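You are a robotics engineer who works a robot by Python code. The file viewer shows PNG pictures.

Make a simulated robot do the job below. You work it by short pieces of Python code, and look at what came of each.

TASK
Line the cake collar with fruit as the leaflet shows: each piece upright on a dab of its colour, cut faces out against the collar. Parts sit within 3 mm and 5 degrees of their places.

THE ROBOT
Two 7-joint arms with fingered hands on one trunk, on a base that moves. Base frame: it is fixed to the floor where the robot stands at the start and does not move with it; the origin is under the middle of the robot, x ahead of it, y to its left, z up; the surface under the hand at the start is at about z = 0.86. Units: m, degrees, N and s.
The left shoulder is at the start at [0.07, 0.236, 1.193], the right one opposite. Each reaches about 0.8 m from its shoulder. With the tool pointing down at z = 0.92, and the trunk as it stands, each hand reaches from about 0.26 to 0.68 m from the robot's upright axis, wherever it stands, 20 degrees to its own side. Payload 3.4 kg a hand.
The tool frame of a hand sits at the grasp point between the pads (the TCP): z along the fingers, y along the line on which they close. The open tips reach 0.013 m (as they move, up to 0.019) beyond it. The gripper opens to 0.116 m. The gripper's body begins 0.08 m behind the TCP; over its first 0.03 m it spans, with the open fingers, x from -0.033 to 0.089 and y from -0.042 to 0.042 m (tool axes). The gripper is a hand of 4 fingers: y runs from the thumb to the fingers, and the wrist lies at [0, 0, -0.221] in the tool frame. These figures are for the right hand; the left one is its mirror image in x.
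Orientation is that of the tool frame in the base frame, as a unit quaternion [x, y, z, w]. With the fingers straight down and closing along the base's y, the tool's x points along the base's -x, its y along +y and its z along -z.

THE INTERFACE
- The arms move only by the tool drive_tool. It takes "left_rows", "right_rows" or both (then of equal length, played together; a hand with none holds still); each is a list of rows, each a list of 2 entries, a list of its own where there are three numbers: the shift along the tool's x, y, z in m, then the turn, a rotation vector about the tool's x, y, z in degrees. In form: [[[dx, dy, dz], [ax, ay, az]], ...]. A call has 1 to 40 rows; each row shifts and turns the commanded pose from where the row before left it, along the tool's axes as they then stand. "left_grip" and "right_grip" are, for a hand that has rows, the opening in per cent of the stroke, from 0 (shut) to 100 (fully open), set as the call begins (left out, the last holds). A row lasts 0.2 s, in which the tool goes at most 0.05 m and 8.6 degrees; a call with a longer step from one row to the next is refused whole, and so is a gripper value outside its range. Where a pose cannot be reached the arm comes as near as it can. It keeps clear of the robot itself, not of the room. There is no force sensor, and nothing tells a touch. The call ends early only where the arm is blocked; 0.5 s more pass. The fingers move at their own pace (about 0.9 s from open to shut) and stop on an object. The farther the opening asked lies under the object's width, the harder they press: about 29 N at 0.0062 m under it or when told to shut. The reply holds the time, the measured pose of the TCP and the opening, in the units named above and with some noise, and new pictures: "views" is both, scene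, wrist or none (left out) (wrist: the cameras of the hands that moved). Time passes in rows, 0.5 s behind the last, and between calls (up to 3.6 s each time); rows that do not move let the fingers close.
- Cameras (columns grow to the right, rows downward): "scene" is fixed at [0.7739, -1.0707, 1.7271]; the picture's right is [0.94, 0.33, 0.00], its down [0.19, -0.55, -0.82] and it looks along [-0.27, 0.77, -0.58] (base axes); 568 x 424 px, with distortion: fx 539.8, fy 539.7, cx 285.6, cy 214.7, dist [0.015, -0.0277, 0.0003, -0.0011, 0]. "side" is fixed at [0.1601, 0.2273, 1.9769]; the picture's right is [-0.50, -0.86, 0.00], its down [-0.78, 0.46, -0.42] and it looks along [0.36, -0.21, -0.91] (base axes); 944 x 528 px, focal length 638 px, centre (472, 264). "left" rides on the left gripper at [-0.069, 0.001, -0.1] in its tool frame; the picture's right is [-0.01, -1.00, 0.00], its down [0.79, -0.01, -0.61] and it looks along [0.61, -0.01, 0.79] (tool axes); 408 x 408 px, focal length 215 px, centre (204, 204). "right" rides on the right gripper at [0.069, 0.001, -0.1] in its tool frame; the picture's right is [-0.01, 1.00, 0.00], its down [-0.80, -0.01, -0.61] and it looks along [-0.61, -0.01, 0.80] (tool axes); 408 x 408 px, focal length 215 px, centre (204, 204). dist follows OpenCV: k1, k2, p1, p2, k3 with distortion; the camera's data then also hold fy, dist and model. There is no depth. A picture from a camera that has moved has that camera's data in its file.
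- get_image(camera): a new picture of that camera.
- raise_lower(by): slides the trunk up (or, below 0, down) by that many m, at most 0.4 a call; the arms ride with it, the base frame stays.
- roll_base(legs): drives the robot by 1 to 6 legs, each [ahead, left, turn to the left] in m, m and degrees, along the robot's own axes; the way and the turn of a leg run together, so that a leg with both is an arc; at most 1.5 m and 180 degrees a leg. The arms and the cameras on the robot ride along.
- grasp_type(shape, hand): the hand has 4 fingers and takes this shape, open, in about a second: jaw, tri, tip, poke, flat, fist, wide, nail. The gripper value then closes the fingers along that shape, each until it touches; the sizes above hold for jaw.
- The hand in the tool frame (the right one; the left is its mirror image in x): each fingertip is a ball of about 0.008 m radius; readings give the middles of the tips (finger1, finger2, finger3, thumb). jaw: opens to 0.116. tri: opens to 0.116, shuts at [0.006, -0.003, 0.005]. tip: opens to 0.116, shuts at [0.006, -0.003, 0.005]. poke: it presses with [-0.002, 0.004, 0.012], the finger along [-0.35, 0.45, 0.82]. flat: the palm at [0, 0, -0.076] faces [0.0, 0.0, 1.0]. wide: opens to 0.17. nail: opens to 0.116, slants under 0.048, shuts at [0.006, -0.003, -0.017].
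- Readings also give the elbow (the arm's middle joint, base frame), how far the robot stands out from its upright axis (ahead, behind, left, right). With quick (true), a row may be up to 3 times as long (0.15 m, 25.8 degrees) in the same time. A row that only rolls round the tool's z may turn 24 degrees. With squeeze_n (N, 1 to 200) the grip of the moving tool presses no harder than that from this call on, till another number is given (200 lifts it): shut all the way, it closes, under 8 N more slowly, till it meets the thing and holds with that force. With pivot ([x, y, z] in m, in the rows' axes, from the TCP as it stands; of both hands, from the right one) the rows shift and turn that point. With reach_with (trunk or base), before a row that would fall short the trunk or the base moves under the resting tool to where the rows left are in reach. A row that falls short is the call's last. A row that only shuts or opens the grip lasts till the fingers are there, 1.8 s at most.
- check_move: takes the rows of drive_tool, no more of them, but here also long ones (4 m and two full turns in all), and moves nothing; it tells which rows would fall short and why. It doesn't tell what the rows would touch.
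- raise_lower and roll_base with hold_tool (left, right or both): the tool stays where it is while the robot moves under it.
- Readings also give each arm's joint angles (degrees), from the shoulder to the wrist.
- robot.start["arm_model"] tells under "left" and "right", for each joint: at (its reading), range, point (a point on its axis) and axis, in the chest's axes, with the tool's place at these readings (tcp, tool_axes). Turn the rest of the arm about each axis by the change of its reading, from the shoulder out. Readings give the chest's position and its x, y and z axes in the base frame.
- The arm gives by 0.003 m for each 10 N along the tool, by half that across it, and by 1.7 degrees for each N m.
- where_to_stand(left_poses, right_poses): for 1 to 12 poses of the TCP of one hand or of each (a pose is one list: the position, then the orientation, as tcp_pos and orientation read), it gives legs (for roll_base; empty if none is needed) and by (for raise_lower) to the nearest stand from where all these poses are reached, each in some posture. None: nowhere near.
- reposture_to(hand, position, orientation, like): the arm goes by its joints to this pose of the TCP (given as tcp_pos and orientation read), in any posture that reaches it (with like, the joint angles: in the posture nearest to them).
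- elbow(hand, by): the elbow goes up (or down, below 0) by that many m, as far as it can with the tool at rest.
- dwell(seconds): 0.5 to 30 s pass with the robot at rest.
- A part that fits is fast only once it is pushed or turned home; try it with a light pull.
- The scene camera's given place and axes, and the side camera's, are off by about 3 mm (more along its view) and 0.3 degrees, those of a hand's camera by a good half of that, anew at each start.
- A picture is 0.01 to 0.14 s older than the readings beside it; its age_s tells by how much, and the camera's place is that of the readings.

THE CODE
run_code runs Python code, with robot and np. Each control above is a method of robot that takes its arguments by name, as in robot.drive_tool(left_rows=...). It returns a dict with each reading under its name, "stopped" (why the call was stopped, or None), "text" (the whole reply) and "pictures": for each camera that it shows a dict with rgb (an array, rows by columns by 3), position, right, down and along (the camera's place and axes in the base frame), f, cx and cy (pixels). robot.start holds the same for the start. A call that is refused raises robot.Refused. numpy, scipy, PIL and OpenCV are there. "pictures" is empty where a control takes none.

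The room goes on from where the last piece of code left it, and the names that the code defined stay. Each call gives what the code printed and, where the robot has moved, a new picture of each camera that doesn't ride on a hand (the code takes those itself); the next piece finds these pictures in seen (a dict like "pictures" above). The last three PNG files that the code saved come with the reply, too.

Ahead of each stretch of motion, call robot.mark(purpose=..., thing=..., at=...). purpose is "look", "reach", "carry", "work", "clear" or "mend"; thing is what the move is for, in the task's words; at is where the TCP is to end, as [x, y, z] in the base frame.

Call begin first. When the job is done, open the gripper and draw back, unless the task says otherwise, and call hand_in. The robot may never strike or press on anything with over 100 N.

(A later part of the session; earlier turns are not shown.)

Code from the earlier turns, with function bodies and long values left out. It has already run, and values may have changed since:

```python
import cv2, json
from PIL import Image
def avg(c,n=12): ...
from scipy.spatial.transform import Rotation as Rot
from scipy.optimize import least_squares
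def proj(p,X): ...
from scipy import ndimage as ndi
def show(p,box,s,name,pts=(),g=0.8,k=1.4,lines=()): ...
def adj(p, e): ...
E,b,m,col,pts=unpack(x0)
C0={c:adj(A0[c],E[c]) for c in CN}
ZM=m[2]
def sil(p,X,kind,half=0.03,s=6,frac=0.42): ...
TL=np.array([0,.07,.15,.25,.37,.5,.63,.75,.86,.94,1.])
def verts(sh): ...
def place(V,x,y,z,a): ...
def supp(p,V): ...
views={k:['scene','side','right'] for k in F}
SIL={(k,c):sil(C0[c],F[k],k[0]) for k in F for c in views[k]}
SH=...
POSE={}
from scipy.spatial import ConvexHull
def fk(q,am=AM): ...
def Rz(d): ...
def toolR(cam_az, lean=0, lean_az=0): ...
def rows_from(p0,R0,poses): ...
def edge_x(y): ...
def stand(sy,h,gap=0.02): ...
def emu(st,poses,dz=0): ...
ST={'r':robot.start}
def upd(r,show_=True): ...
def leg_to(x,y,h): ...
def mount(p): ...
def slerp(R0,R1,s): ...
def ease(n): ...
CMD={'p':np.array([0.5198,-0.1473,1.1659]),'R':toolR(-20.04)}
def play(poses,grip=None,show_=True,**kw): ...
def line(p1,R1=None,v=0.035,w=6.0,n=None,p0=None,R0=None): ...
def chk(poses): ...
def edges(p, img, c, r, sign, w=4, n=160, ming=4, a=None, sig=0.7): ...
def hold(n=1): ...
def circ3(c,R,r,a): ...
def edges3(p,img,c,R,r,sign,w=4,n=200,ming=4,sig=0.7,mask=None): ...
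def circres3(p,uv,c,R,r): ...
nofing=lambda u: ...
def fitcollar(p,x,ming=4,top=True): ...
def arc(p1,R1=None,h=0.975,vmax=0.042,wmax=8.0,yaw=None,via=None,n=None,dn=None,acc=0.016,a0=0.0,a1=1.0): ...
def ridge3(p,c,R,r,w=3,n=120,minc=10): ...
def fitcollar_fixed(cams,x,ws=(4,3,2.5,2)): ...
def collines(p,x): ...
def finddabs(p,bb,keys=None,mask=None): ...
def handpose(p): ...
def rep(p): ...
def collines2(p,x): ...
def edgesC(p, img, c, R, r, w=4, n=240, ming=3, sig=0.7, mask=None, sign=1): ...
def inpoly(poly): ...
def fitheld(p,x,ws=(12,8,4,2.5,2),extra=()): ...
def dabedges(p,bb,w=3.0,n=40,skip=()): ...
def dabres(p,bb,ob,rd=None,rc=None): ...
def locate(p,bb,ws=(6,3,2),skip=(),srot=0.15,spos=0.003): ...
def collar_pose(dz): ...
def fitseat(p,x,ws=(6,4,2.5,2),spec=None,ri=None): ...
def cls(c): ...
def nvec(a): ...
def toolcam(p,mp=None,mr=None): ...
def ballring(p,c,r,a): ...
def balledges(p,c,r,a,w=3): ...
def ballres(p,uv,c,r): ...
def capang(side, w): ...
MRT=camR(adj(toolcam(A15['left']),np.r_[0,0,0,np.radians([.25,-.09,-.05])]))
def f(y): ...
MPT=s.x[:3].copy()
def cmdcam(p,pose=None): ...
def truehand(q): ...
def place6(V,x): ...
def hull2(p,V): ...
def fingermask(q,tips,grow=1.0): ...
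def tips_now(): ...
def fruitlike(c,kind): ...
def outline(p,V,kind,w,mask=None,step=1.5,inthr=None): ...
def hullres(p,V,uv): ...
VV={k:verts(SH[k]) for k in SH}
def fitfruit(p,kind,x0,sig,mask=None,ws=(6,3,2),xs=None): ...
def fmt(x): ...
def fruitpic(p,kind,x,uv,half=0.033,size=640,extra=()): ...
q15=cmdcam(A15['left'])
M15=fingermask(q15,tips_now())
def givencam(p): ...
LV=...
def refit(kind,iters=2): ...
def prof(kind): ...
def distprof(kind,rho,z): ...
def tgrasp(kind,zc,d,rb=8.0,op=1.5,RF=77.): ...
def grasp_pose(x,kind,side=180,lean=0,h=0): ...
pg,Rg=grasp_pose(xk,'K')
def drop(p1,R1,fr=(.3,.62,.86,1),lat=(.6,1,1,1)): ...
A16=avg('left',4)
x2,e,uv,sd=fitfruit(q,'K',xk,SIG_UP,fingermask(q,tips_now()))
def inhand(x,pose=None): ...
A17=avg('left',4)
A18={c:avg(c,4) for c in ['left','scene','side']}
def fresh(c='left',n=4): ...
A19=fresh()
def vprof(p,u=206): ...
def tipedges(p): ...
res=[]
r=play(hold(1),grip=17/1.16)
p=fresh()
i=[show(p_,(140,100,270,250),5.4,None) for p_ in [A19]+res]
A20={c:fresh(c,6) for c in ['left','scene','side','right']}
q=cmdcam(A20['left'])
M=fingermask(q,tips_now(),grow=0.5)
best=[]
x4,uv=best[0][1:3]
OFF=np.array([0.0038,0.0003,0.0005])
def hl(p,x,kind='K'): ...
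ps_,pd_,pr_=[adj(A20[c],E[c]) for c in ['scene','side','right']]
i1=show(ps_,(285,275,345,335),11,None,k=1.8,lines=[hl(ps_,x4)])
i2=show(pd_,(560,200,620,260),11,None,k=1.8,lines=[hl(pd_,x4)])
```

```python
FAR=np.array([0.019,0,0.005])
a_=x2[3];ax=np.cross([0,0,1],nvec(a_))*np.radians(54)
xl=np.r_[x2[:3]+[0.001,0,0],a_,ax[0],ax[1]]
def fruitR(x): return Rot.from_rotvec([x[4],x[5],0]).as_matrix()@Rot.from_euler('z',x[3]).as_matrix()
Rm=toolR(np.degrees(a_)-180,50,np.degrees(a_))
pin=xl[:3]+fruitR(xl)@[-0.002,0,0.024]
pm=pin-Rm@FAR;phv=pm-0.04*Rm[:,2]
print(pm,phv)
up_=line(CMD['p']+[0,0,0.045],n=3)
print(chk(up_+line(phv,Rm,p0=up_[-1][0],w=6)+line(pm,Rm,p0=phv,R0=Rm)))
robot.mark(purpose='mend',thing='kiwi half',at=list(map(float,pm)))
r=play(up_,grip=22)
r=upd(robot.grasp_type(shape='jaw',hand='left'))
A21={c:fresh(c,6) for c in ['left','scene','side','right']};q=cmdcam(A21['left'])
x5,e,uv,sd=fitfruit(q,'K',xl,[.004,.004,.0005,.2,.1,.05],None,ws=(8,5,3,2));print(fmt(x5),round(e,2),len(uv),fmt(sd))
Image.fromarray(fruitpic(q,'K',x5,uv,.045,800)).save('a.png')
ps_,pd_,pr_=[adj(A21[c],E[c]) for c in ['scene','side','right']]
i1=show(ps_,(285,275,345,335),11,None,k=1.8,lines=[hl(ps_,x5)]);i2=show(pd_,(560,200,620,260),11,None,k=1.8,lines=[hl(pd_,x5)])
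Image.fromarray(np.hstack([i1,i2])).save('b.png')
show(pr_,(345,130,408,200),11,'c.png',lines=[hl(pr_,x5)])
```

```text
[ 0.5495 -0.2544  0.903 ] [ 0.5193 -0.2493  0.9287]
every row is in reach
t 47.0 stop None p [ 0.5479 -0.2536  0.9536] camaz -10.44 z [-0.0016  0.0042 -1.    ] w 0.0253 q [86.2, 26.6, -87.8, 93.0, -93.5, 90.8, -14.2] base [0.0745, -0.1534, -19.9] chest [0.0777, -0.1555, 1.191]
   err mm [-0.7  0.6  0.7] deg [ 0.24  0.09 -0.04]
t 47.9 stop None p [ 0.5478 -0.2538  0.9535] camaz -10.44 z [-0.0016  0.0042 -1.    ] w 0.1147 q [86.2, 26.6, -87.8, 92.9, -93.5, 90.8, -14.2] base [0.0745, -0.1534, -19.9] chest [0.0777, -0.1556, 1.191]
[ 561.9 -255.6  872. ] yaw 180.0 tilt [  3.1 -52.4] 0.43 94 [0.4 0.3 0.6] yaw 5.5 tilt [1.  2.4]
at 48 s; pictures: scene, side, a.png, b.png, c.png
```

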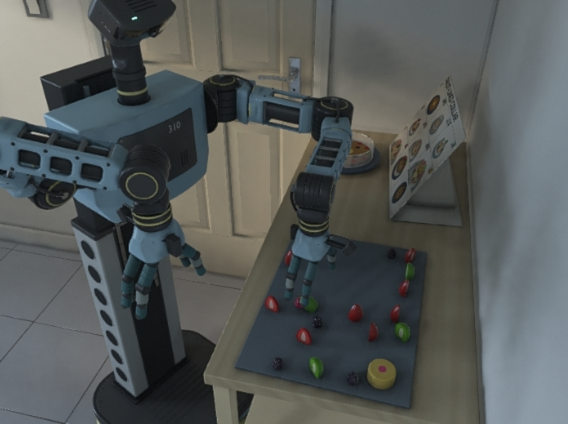

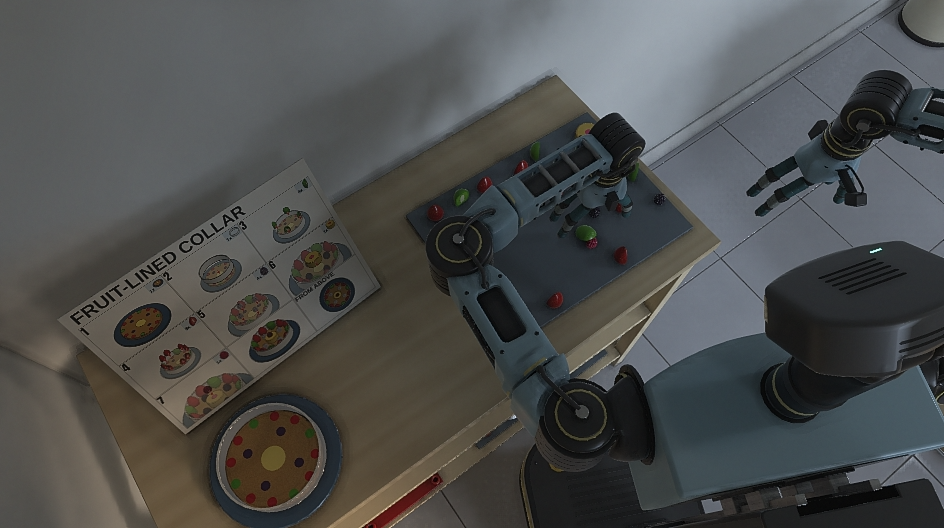

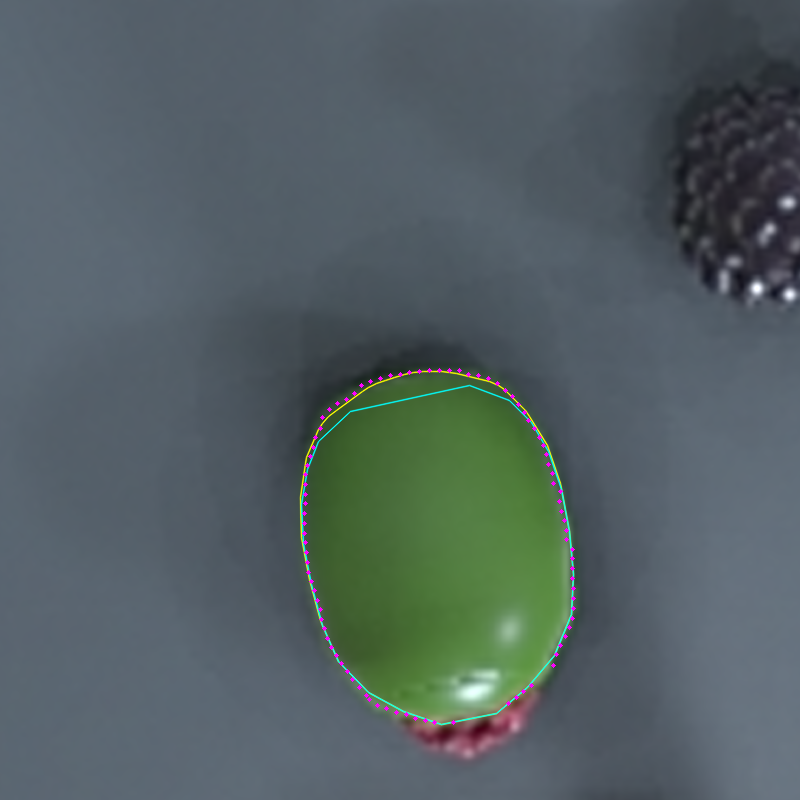

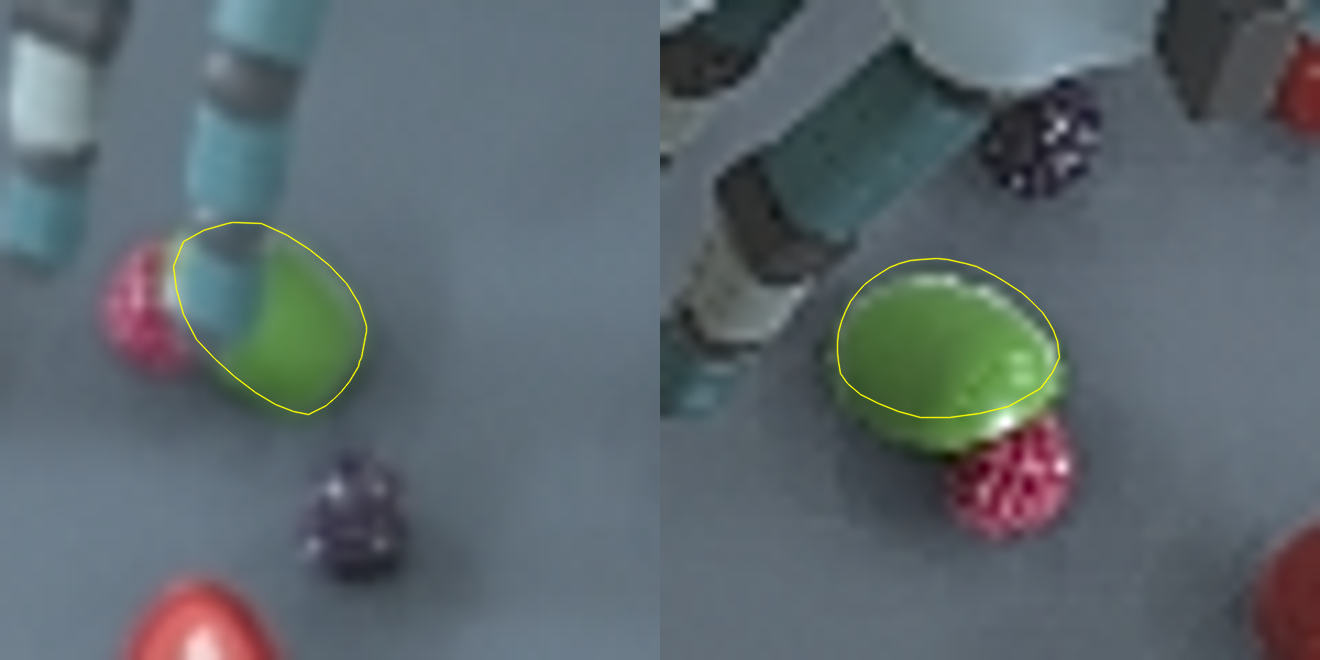

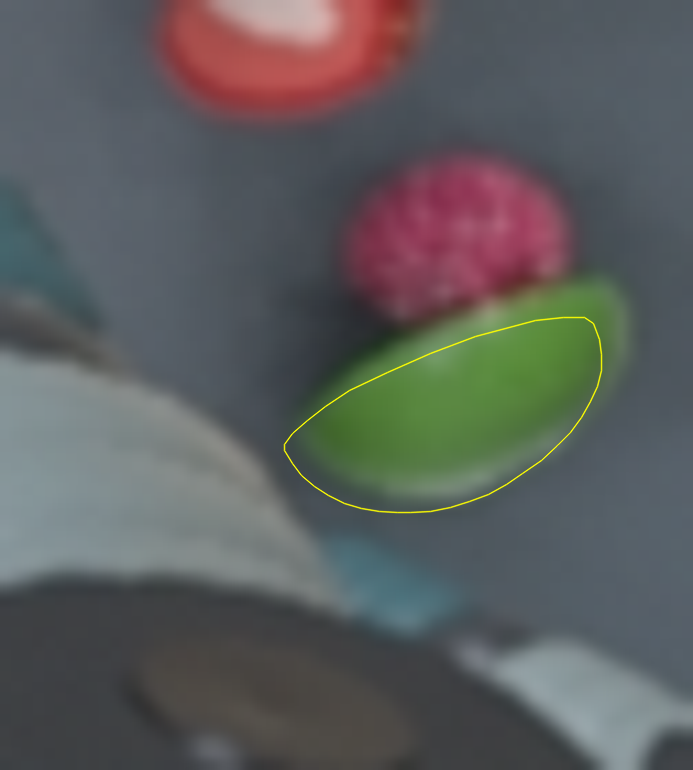

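```python
POSE16=(np.array(pg),Rg)
pd_s=sil(pd_,xl[:3]-OFF+[-.018,0,.018],'K');pr_s=sil(pr_,xl[:3]-OFF+[-.018,0,.018],'K')
q21=cmdcam(A21['left']);q16=cmdcam(A16,POSE16);M16=fingermask(q16,[[-.019,.0265,.0045,1],[.019,.0265,.0045,1],[.019,-.026,.0045,-1],[-.019,-.026,.0045,-1]])
ks=['K0','K1','K2','K3']
x=np.r_[SH['K'][0],SH['K'][2:],.24,.16,.3,np.concatenate([POSE[k] for k in ks]),-.0038,-.0005,-.0005,0,0,0,0,0,0,.5545,-.256,ZM,a_,ax[:2],-.002,0,0]
def parts(x):
    V=verts(np.r_[x[0],1,x[1:12]]);W={k:place(V,x[15+3*i],x[16+3*i],ZM,x[17+3*i]) for i,k in enumerate(ks)};W['L']=place6(V,x[36:42])
    sh=lambda q,d:dict(q,position=q['position']+d)
    return W,[(sh(q15,x[27:30]),'K3',M15),(sh(q16,x[27:30]+x[30:33]),'K3',M16),(sh(q21,x[27:30]+x[33:36]),'L',None),(sh(LV['A1'][0],x[42:45]),'K3',None)]
for it in range(3):
    W,cams=parts(x);ob=[outline(c,W[k],'K',5 if it==0 else 2,M_,step=1) for c,k,M_ in cams]
    def f(x):
        W,cams=parts(x);o=[hullres(c,W[k],uv)/0.35 for (c,k,M_),uv in zip(cams,ob)]
        for k in ks:
            for c in views[k]: o.append((supp(C0[c],W[k])+x[12+['scene','side','right'].index(c)]-SIL[k,c])/0.5)
        o+=[(supp(pd_,W['L'])+x[13]-pd_s)/.4,(supp(pr_,W['L'])+x[14]-pr_s)/.8]
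        sl=np.diff(x[1:12])/np.diff(TL);o+=[np.diff(sl)*60,np.maximum(np.diff(sl),0)*3000,x[27:30]/.003,x[30:36]/.0005,x[42:45]/.002,x[12:15]/.5,[(W['L'][:,2].min()-ZM)/.0002]]
        return np.concatenate(o)
    s=least_squares(f,x,loss='soft_l1',x_scale='jac',max_nfev=30);x=s.x
print('H',x[0]*1000,'w',x[1:12]*1000,'bias',x[12:15],'cam',x[27:36]*1000,x[42:45]*1000);print(fmt(x[36:42]),x[24:27],np.degrees(x[26]))
XK=x.copy();W,cams=parts(x);Vold=VV['K'];VV['K']=verts(np.r_[x[0],1,x[1:12]])
xu=np.r_[x[24:26],ZM,x[26],0,0]
ims=[fruitpic(c,'K',x[36:42] if k=='L' else xu,uv,.04,440) for (c,k,M_),uv in zip(cams,ob)]+[fruitpic(pd_,'K',x[36:42],[],.04,440),fruitpic(pr_,'K',x[36:42],[],.04,440)]
Image.fromarray(np.vstack([np.hstack(ims[:3]),np.hstack(ims[3:])])).save('a.png')
```

```text
H 41.52345105794181 w [ 9.0907 12.7224 14.3162 15.7064 16.404  16.5609 16.1077 15.0587 12.2986  8.5391  3.2342] bias [0.1632 0.1539 0.2523] cam [-4.5539 -0.5801 -1.152   0.3709  0.5837  0.4674 -1.1585  2.1647  0.2548] [-2.1619  0.4008  0.6776]
[ 555.7 -253.9  870.2] yaw 184.8 tilt [  3.3 -53.4] [ 0.5543 -0.2561  2.9603] 169.61534943209242
at 48 s; pictures: a.png
```

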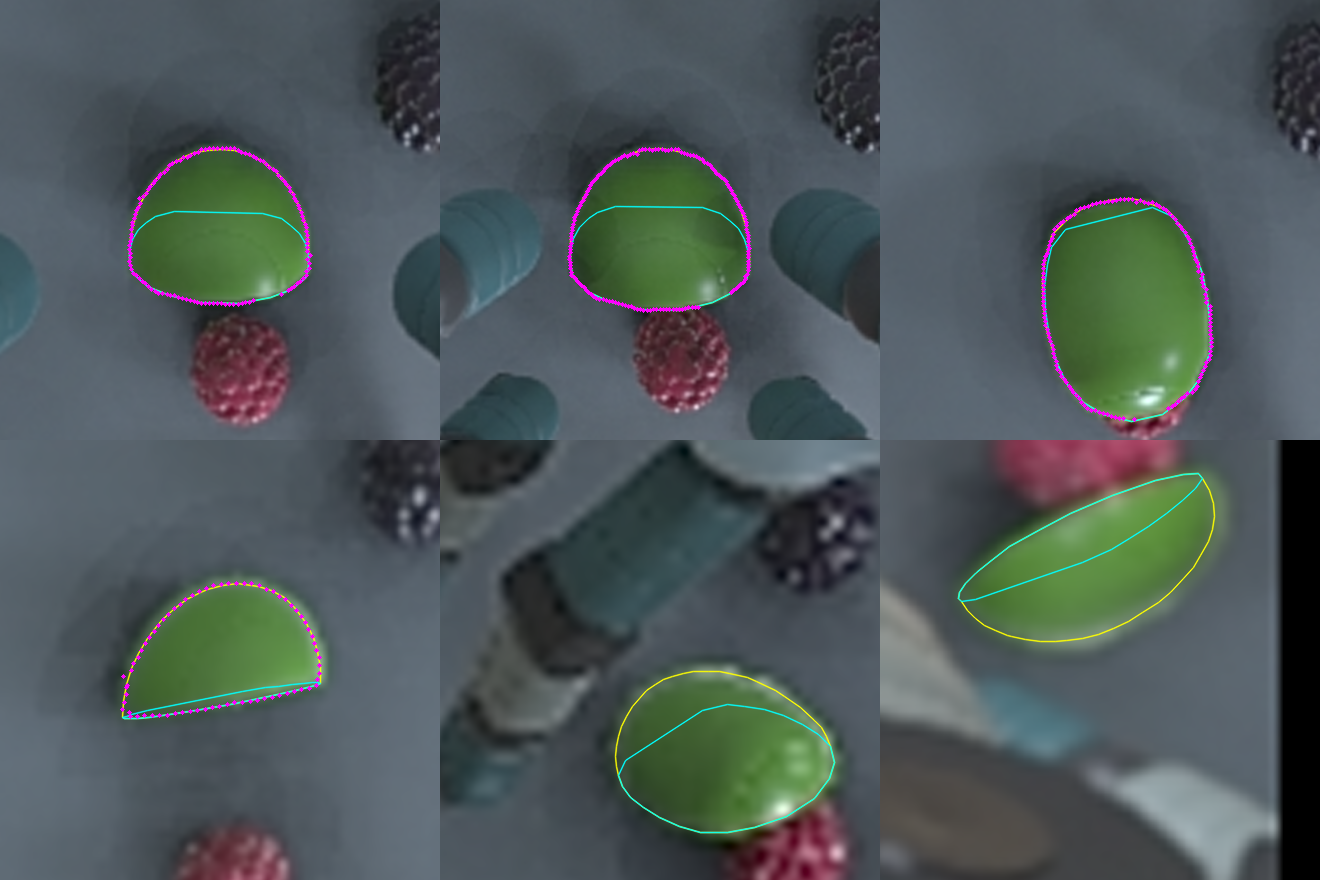

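```python
SH['K']=np.r_[XK[0],1,XK[1:12]];VV['K']=verts(SH['K'])
def berry_uv(p,X,kind='B',r=0.0108):
    u=proj(p,X)[0];d=np.linalg.norm(X-p['position']);h=int(r*p['f']/d*2.2)+3;s=4
    x0,y0=int(u[0])-h,int(u[1])-h
    M=np.array([[s,0,-s*x0+s/2-.5],[0,s,-s*y0+s/2-.5]],float)
    c=cv2.warpAffine(p['f32'],M,(2*h*s,2*h*s),flags=cv2.INTER_CUBIC,borderMode=cv2.BORDER_REPLICATE);c=ndi.gaussian_filter(c,(2,2,0))
    L=(c[...,0]-c[...,1])/(c.sum(2)+12);bg=np.median(np.r_[L[0],L[-1],L[:,0],L[:,-1]]);fg=np.median(L[h*s-8:h*s+8,h*s-8:h*s+8])
    m_=ndi.binary_opening(ndi.binary_fill_holes(ndi.binary_closing(L>(bg+fg)/2,iterations=3)),iterations=4);l,n=ndi.label(m_);m_=l==np.bincount(l[h*s-12:h*s+12,h*s-12:h*s+12].ravel()+0)[1:].argmax()+1
    yy,xx=np.nonzero(m_&~ndi.binary_erosion(m_));P2=np.c_[(xx+.5)/s+x0,(yy+.5)/s+y0];return P2[ConvexHull(P2).vertices]
def berry_fit(p,X,kind='B'):
    H_=berry_uv(p,X,kind);Hc=np.r_[H_,H_[:1]];S_=np.r_[0,np.cumsum(np.linalg.norm(np.diff(Hc,axis=0),axis=1))];ss=np.linspace(0,S_[-1],60,endpoint=False);uv=np.c_[np.interp(ss,S_,Hc[:,0]),np.interp(ss,S_,Hc[:,1])]
    s=least_squares(lambda y:ballres(p,uv,np.r_[y[:2],X[2]],y[2]),np.r_[X[:2],.0105],x_scale=.001,loss='soft_l1');return s.x,uv
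for nm,q in [('15',q15),('16',q16),('21',q21)]:
    y,uv=berry_fit(q,pts['B1']+OFF);print(nm,y*1000,(y[:2]-pts['B1'][:2])*1000)
def lean_x(y):
    ax=np.cross([0,0,1],nvec(y[3]))*y[4];return np.r_[y[:4],ax[:2]]
y=np.r_[.559,-.2555,.8695,np.radians(177),np.radians(54)]
for w in (6,3,2):
    uv=outline(q21,place6(VV['K'],lean_x(y)),'K',w,step=1)
    s=least_squares(lambda y:np.r_[hullres(q21,place6(VV['K'],lean_x(y)),uv)/.5,(y[2]-.8695)/.0003,(y[4]-np.radians(53))/.03],y,loss='soft_l1',x_scale=[.001,.001,.001,.03,.03]);y=s.x
print(y[:3]*1000,np.degrees(y[3:]),np.sqrt(np.mean(s.fun**2))*.5)
xl=lean_x(y);YL=y.copy()
ims=[fruitpic(q21,'K',xl,uv,.04,460)]+[fruitpic(p,'K',xl-np.r_[OFF,0,0,0],[],.04,460) for p in (pd_,pr_)]
Image.fromarray(np.hstack(ims)).save('a.png')
```

```text
15 [ 578.5671 -298.6967   10.3806] [4.1665 0.0077]
16 [ 577.8374 -299.2979   11.0454] [ 3.4369 -0.5935]
21 [ 578.9302 -299.9367   10.2521] [ 4.5296 -1.2323]
[ 561.0574 -255.4649  870.4851] [183.7623  52.0308] 0.2999833819011892
at 48 s; pictures: a.png
```

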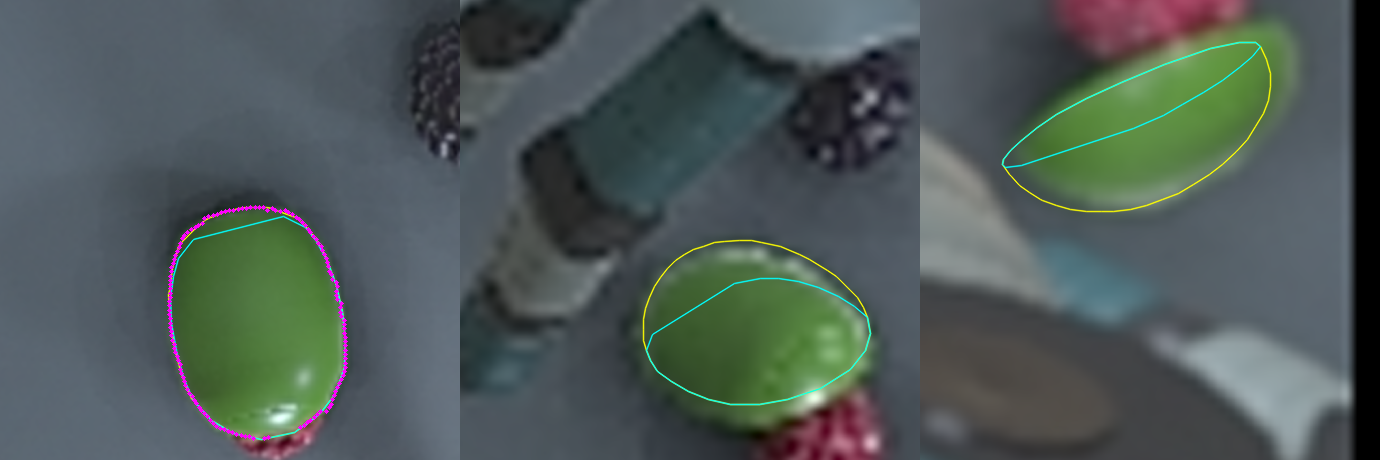

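```python
a_=YL[3];Rm=toolR(np.degrees(a_)-180,50,np.degrees(a_))
pin=xl[:3]+[-.0005,.0008,-.0007]+fruitR(xl)@[-0.0025,0,0.023]
pm=pin-Rm@FAR;phv=pm-0.034*Rm[:,2]+[0,0,0.006]
P_=line(phv,Rm,w=5.6);print(len(P_),chk(P_))
print('lowest tip z',min((p+R@np.array([sx*.019,0,.005]))[2] for p,R in P_ for sx in(-1,1)))
r=play(P_,grip=40);print(r['left_fingertips'],r['left_elbow'])
A22={c:fresh(c,5) for c in ['left','scene','side']};q22=cmdcam(A22['left']);rep(A22['left']);M=fingermask(q22,tips_now())
def fitlean(q,y,M,ws=(6,3,2)):
    y0=y.copy()
    for w in ws:
        uv=outline(q,place6(VV['K'],lean_x(y)),'K',w,M,step=1)
        s=least_squares(lambda y:np.r_[hullres(q,place6(VV['K'],lean_x(y)),uv)/.5,(y[2]-y0[2])/.0005,(y[4]-y0[4])/.02],y,loss='soft_l1',x_scale=[.001,.001,.001,.03,.03]);y=s.x
    print(y[:3]*1000,np.degrees(y[3:]),np.sqrt(np.mean(s.fun**2))*.5,len(uv));return y,uv
y22,uv=fitlean(q22,YL,M)
Image.fromarray(fruitpic(q22,'K',lean_x(y22),uv,.06,900)).save('a.png')
show(A22['scene'],(230,230,360,350),7,'b.png')
```

```text
10 every row is in reach
lowest tip z 0.9137612050154296
t 50.3 stop None p [ 0.525  -0.2584  0.9328] camaz 3.78 z [ 0.7609  0.0506 -0.6469] w 0.0454 q [91.7, 12.6, -112.4, 115.6, -136.6, 102.3, 40.9] base [0.0745, -0.1534, -19.9] chest [0.076, -0.1559, 1.1892]
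   err mm [-1.4 -1.5  1.3] deg [-0.01  0.31  0.03]
[[-0.0192, 0.0315, 0.005], [0.0193, 0.0313, 0.0052], [0.0189, -0.0315, 0.005], [-0.0187, -0.031, 0.005]] [0.4903, -0.0174, 1.1878]
   cam-TCP [ 0.5268 -0.2564  0.9333] err mm [0.4 0.5 1.8] deg [0.08 0.24 0.13]
[ 558.2749 -254.0008  870.4852] [182.8149  55.6466] 0.3031682099699063 128
at 50 s; pictures: scene, side, a.png, b.png
```

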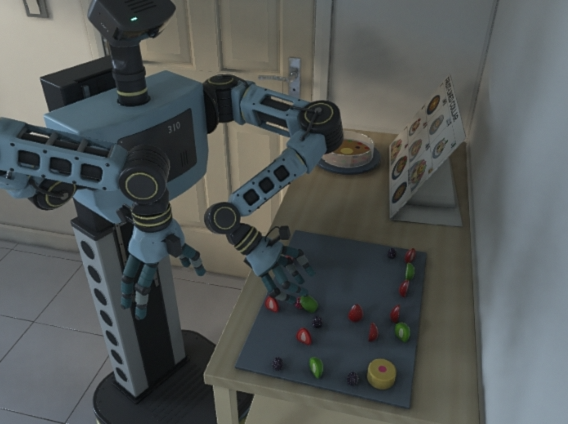

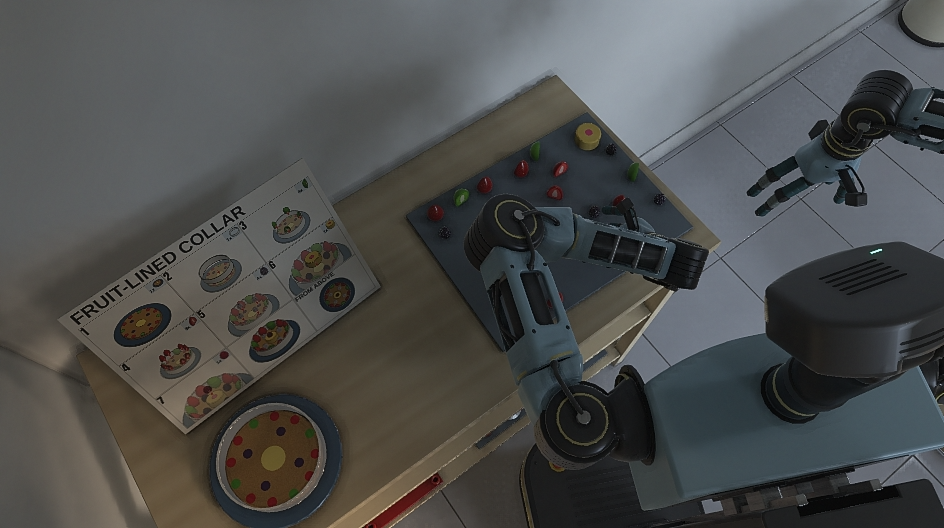

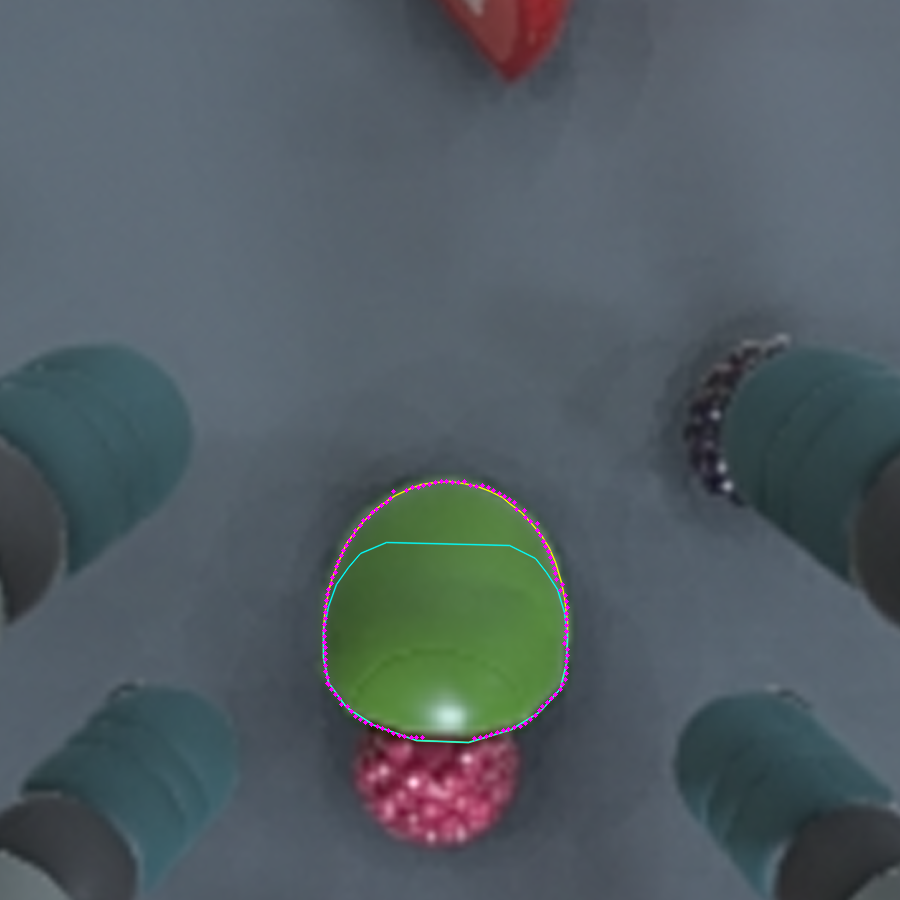

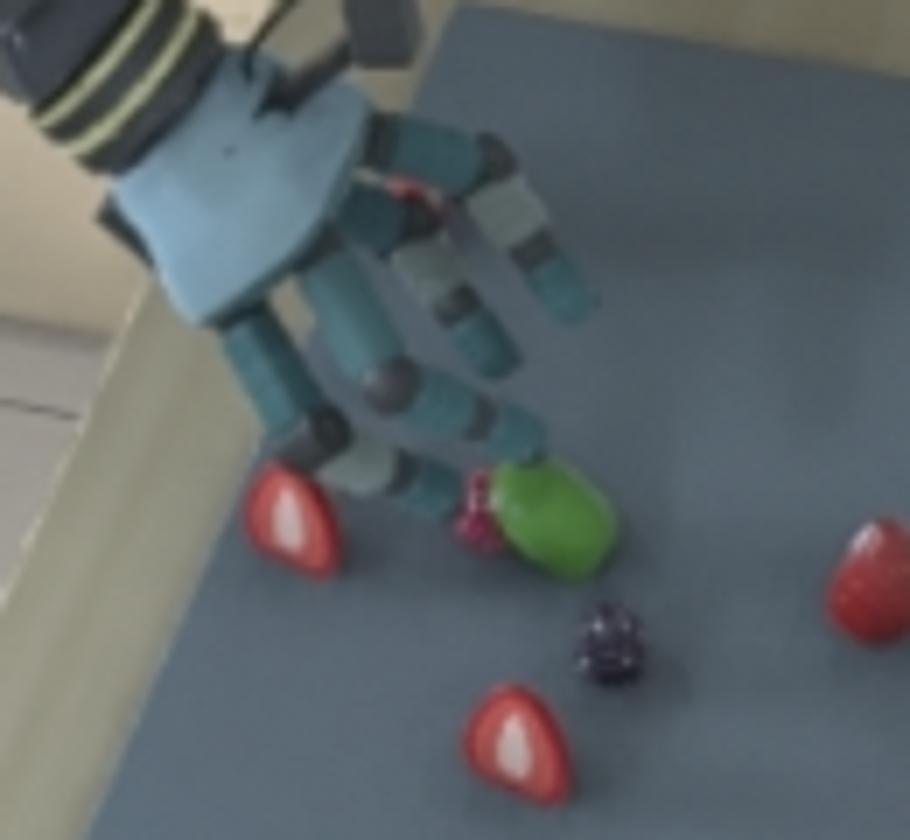

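```python
yy=y22.copy();yy[2]=0.8690;yy[4]=np.radians(54.5);xl=lean_x(yy)
a_=yy[3];Rm=toolR(np.degrees(a_)-180,50,np.degrees(a_))
pin=xl[:3]+fruitR(xl)@[-0.002,0,0.023];pm=pin-Rm@FAR;print(pin,pm-CMD['p'])
r=play(line(pm,Rm,n=5),grip=39/1.16);print(r['left_fingertips'])
A23={c:fresh(c,5) for c in ['left','scene','side']};q23=cmdcam(A23['left']);rep(A23['left']);M=fingermask(q23,tips_now())
y23,uv=fitlean(q23,yy,M)
def inh(x,B):
    v=fruitR(x).T@(CMD['p']+CMD['R']@B-x[:3]);return (v*1000).round(1)
print(inh(lean_x(y23),FAR))
Image.fromarray(fruitpic(q23,'K',lean_x(y23),uv,.045,900)).save('a.png')
show(A23['scene'],(260,260,350,340),10,'b.png')
```

```text
[ 0.5407 -0.2549  0.884 ] [ 0.0227  0.0025 -0.0298]
t 51.7 stop None p [ 0.5469 -0.2549  0.9011] camaz 2.66 z [ 0.7626  0.0447 -0.6453] w 0.0402 q [91.6, 12.1, -118.9, 111.0, -139.1, 94.9, 41.9] base [0.0745, -0.1534, -19.9] chest [0.0767, -0.1542, 1.1946]
   err mm [-2.2 -0.4 -0.7] deg [0.33 0.21 0.25]
[[-0.0193, 0.0278, 0.0043], [0.019, 0.0278, 0.0051], [0.0189, -0.0267, 0.0038], [-0.0188, -0.0277, 0.0042]]
   cam-TCP [ 0.5491 -0.2535  0.9031] err mm [0.  0.9 1.3] deg [0.32 0.18 0.26]
[ 558.7119 -254.8254  871.1587] [180.2503  55.7254] 0.40883828316358156 168
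[-0.5 -0.  22.1]
at 52 s; pictures: scene, side, a.png, b.png
```

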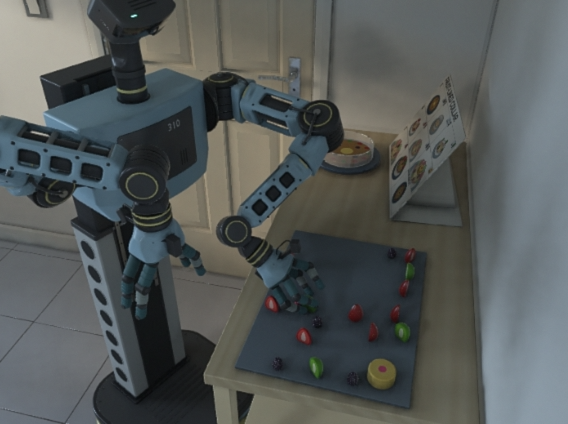

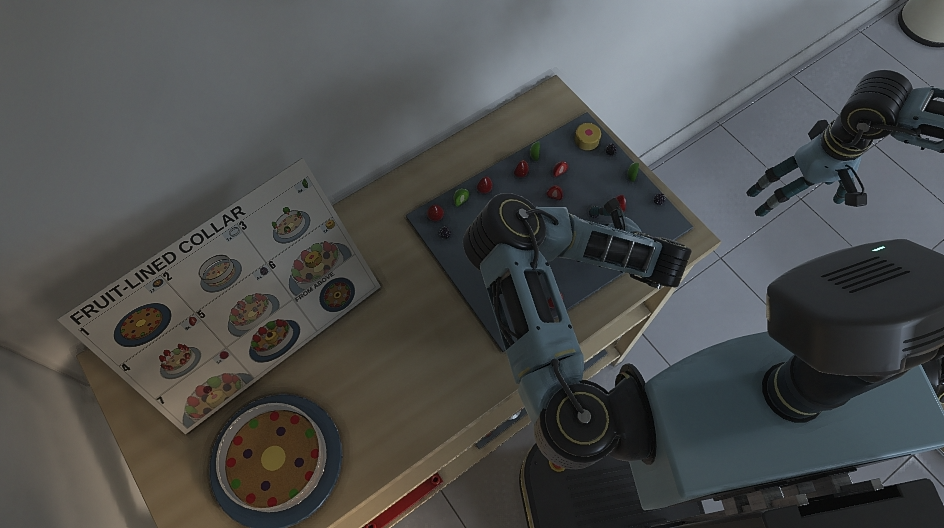

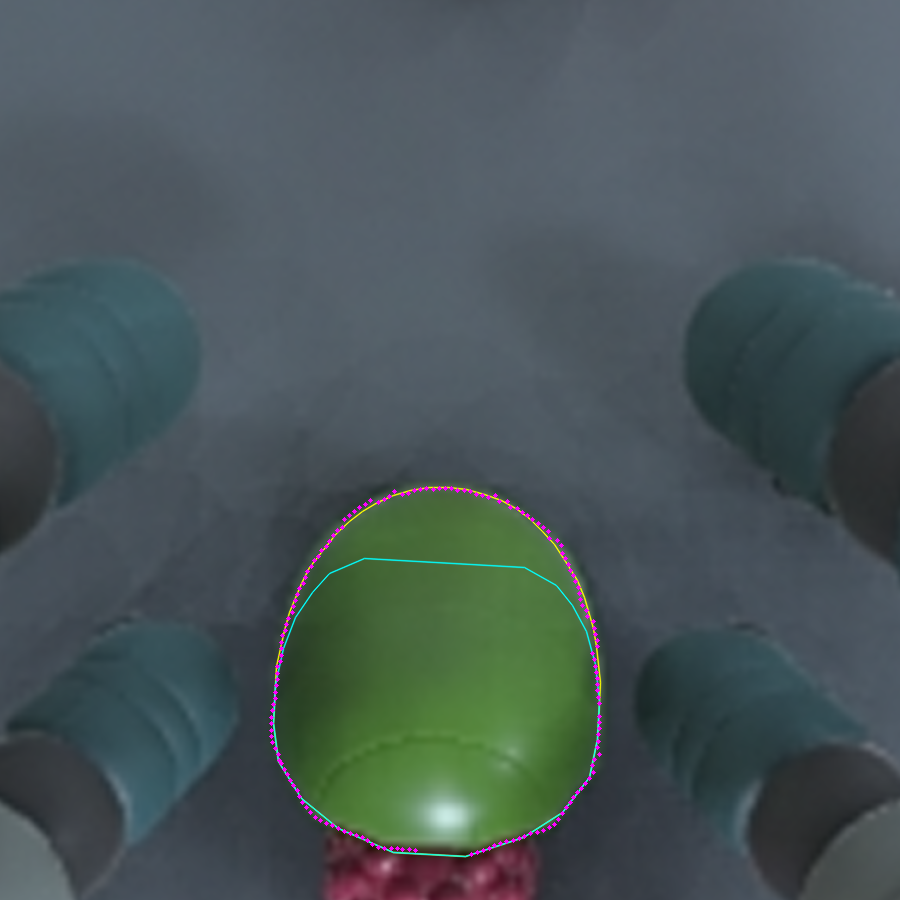

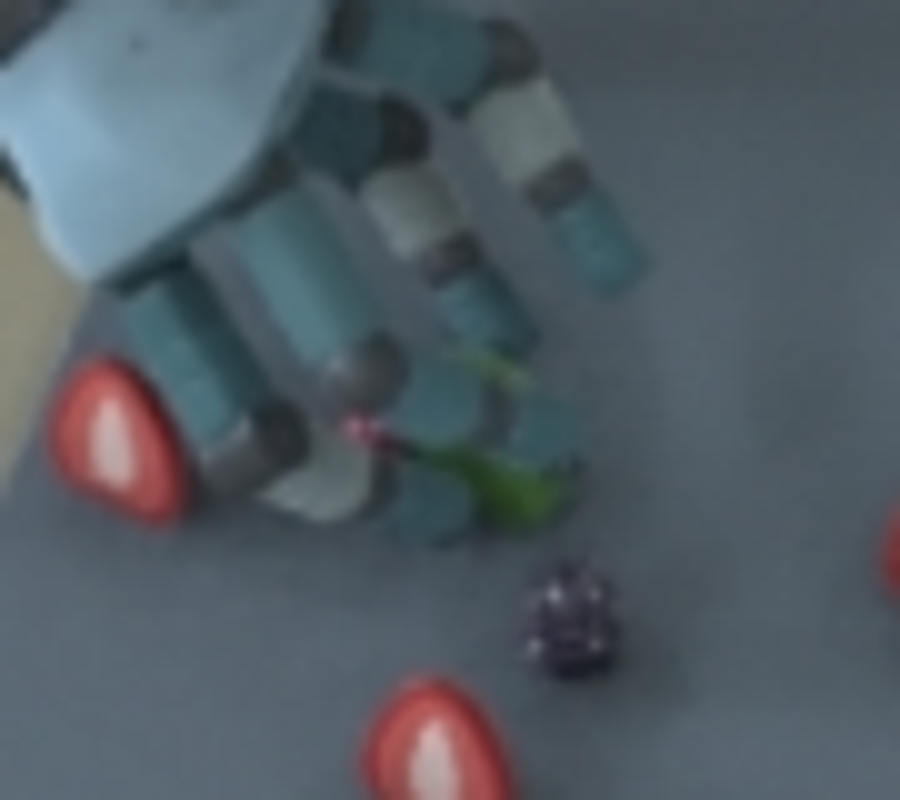

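```python
r=play(hold(1),grip=30/1.16,squeeze_n=3);print(r['left_fingertips'])
A24=fresh();print(np.round(vprof(A23['left']),2))
def vprof2(p,u=206,v0=100,v1=300):
    L=fruitlike(p['f32'][:,u-2:u+3].mean(1),'K');i=np.nonzero(L[v0:v1]>0.14)[0]+v0;a_,c_=i.min(),i.max()
    return np.round([a_+.5-(L[a_]-.14)/(L[a_]-L[a_-1]),c_+.5+(L[c_]-.14)/(L[c_]-L[c_+1])],2)
print(vprof2(A23['left']),vprof2(A24))
def pair(ps,box,s,name='a.png'): Image.fromarray(np.hstack([show(p,box,s,None) for p in ps])).save(name)
pair([A23['left'],A24],(150,150,260,260),6.4)
```

```text
t 52.8 stop None p [ 0.5467 -0.255   0.9014] camaz 2.73 z [ 0.7615  0.0429 -0.6468] w 0.0314 q [91.6, 12.1, -118.9, 111.0, -139.1, 94.9, 41.9] base [0.0745, -0.1534, -19.9] chest [0.0765, -0.1542, 1.1946]
   err mm [-2.4 -0.5 -0.4] deg [0.23 0.31 0.2 ]
[[-0.0191, 0.0231, 0.0048], [0.0188, 0.0236, 0.0046], [0.0195, -0.0244, 0.0049], [-0.0184, -0.0232, 0.0039]]
[181.39 228.28]
[181.39 228.28] [180.91 227.42]
at 53 s; pictures: scene, side, a.png
```

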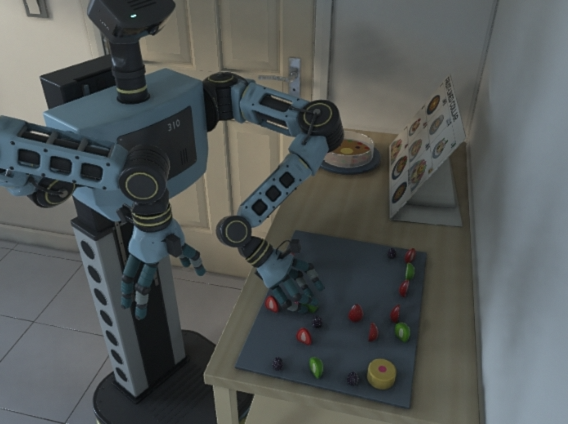

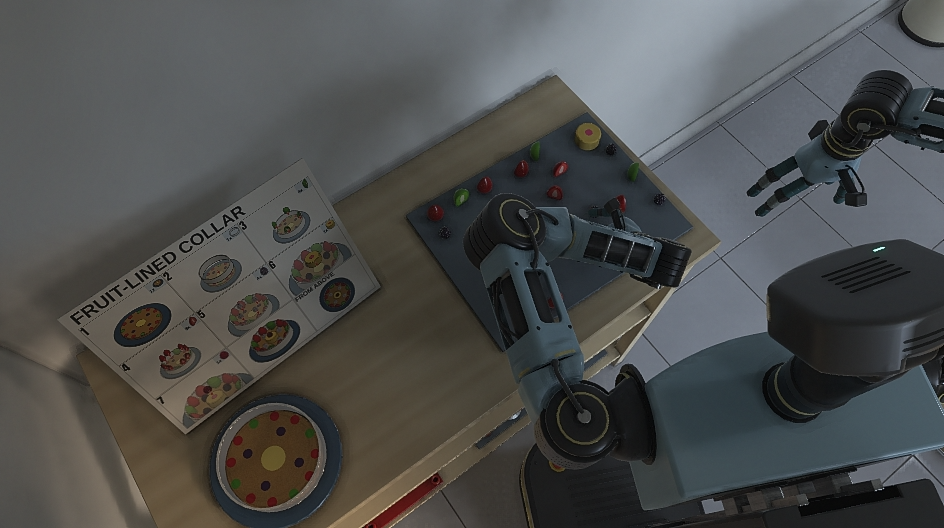

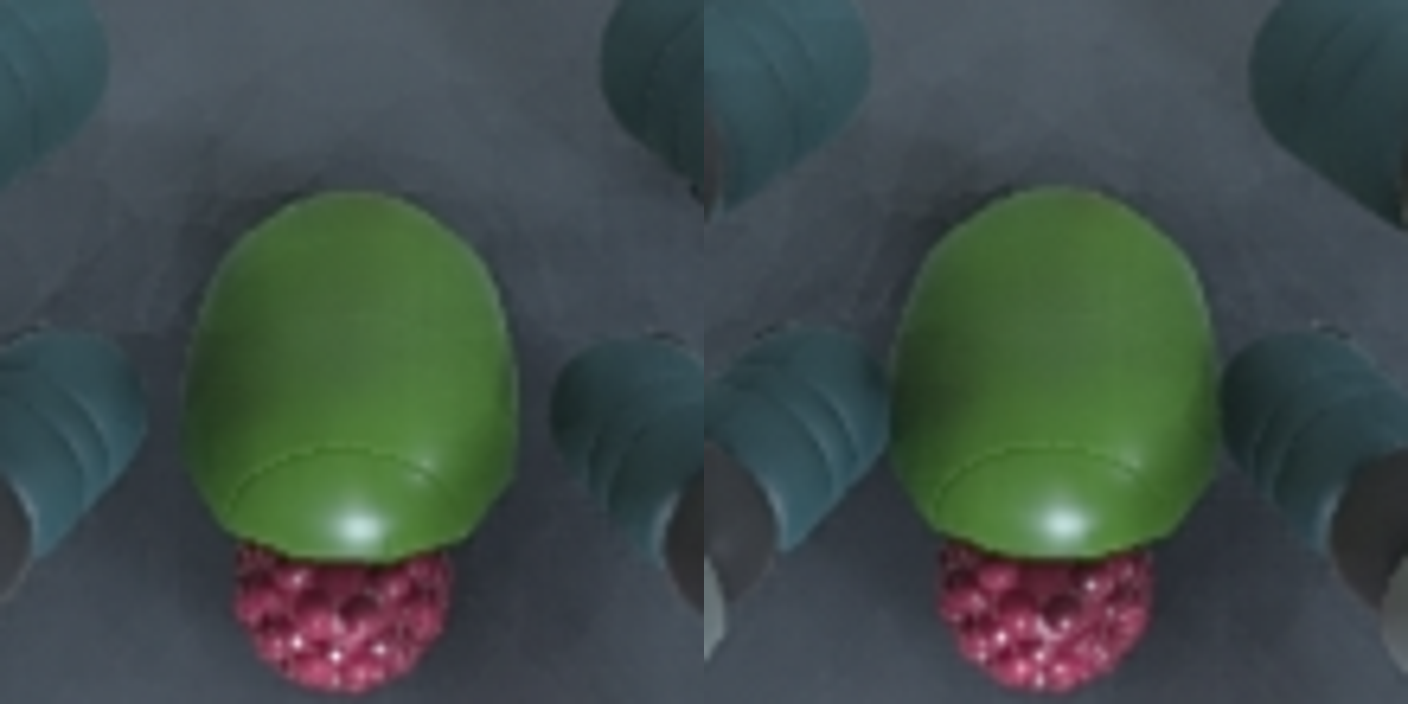

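```python
p0,R0=CMD['p'].copy(),CMD['R']
axh=np.cross([0,0,1],nvec(np.radians(182.8)));hinge=np.array([0.5586,-0.2545,0.8697])
P_=[]
for s_ in ease(10):
    Q=Rot.from_rotvec(-axh*np.radians(55)*s_).as_matrix();P_.append((hinge+Q@(p0-hinge)+[0,0,0.0008*np.sin(np.pi*s_)],Q@R0))
print(chk(P_),P_[-1][0])
r=play(P_);print(r['left_fingertips'])
A25={c:fresh(c,4) for c in ['left','scene','side']};rep(A25['left']);print(vprof2(A25['left']))
pair([A24,A25['left']],(150,150,260,260),6.4)
show(A25['scene'],(260,260,350,340),10,'b.png')
```

```text
every row is in reach [ 0.5794 -0.253   0.8959]
t 55.3 stop None p [ 0.5785 -0.2524  0.8958] camaz 2.98 z [-0.0917 -0.0064 -0.9958] w 0.0312 q [85.7, 23.6, -97.5, 79.1, -87.0, 81.0, -12.0] base [0.0745, -0.1534, -19.9] chest [0.0772, -0.1539, 1.1946]
   err mm [-0.9  0.6 -0.1] deg [-0.12  0.27  0.18]
[[-0.0191, 0.0231, 0.0048], [0.0188, 0.0236, 0.0046], [0.0196, -0.024, 0.0052], [-0.0184, -0.0232, 0.0039]]
   cam-TCP [ 0.5776 -0.2524  0.8958] err mm [-1.8  0.6 -0. ] deg [-0.11  0.31  0.11]
[188.5 234.1]
at 55 s; pictures: scene, side, a.png, b.png
```

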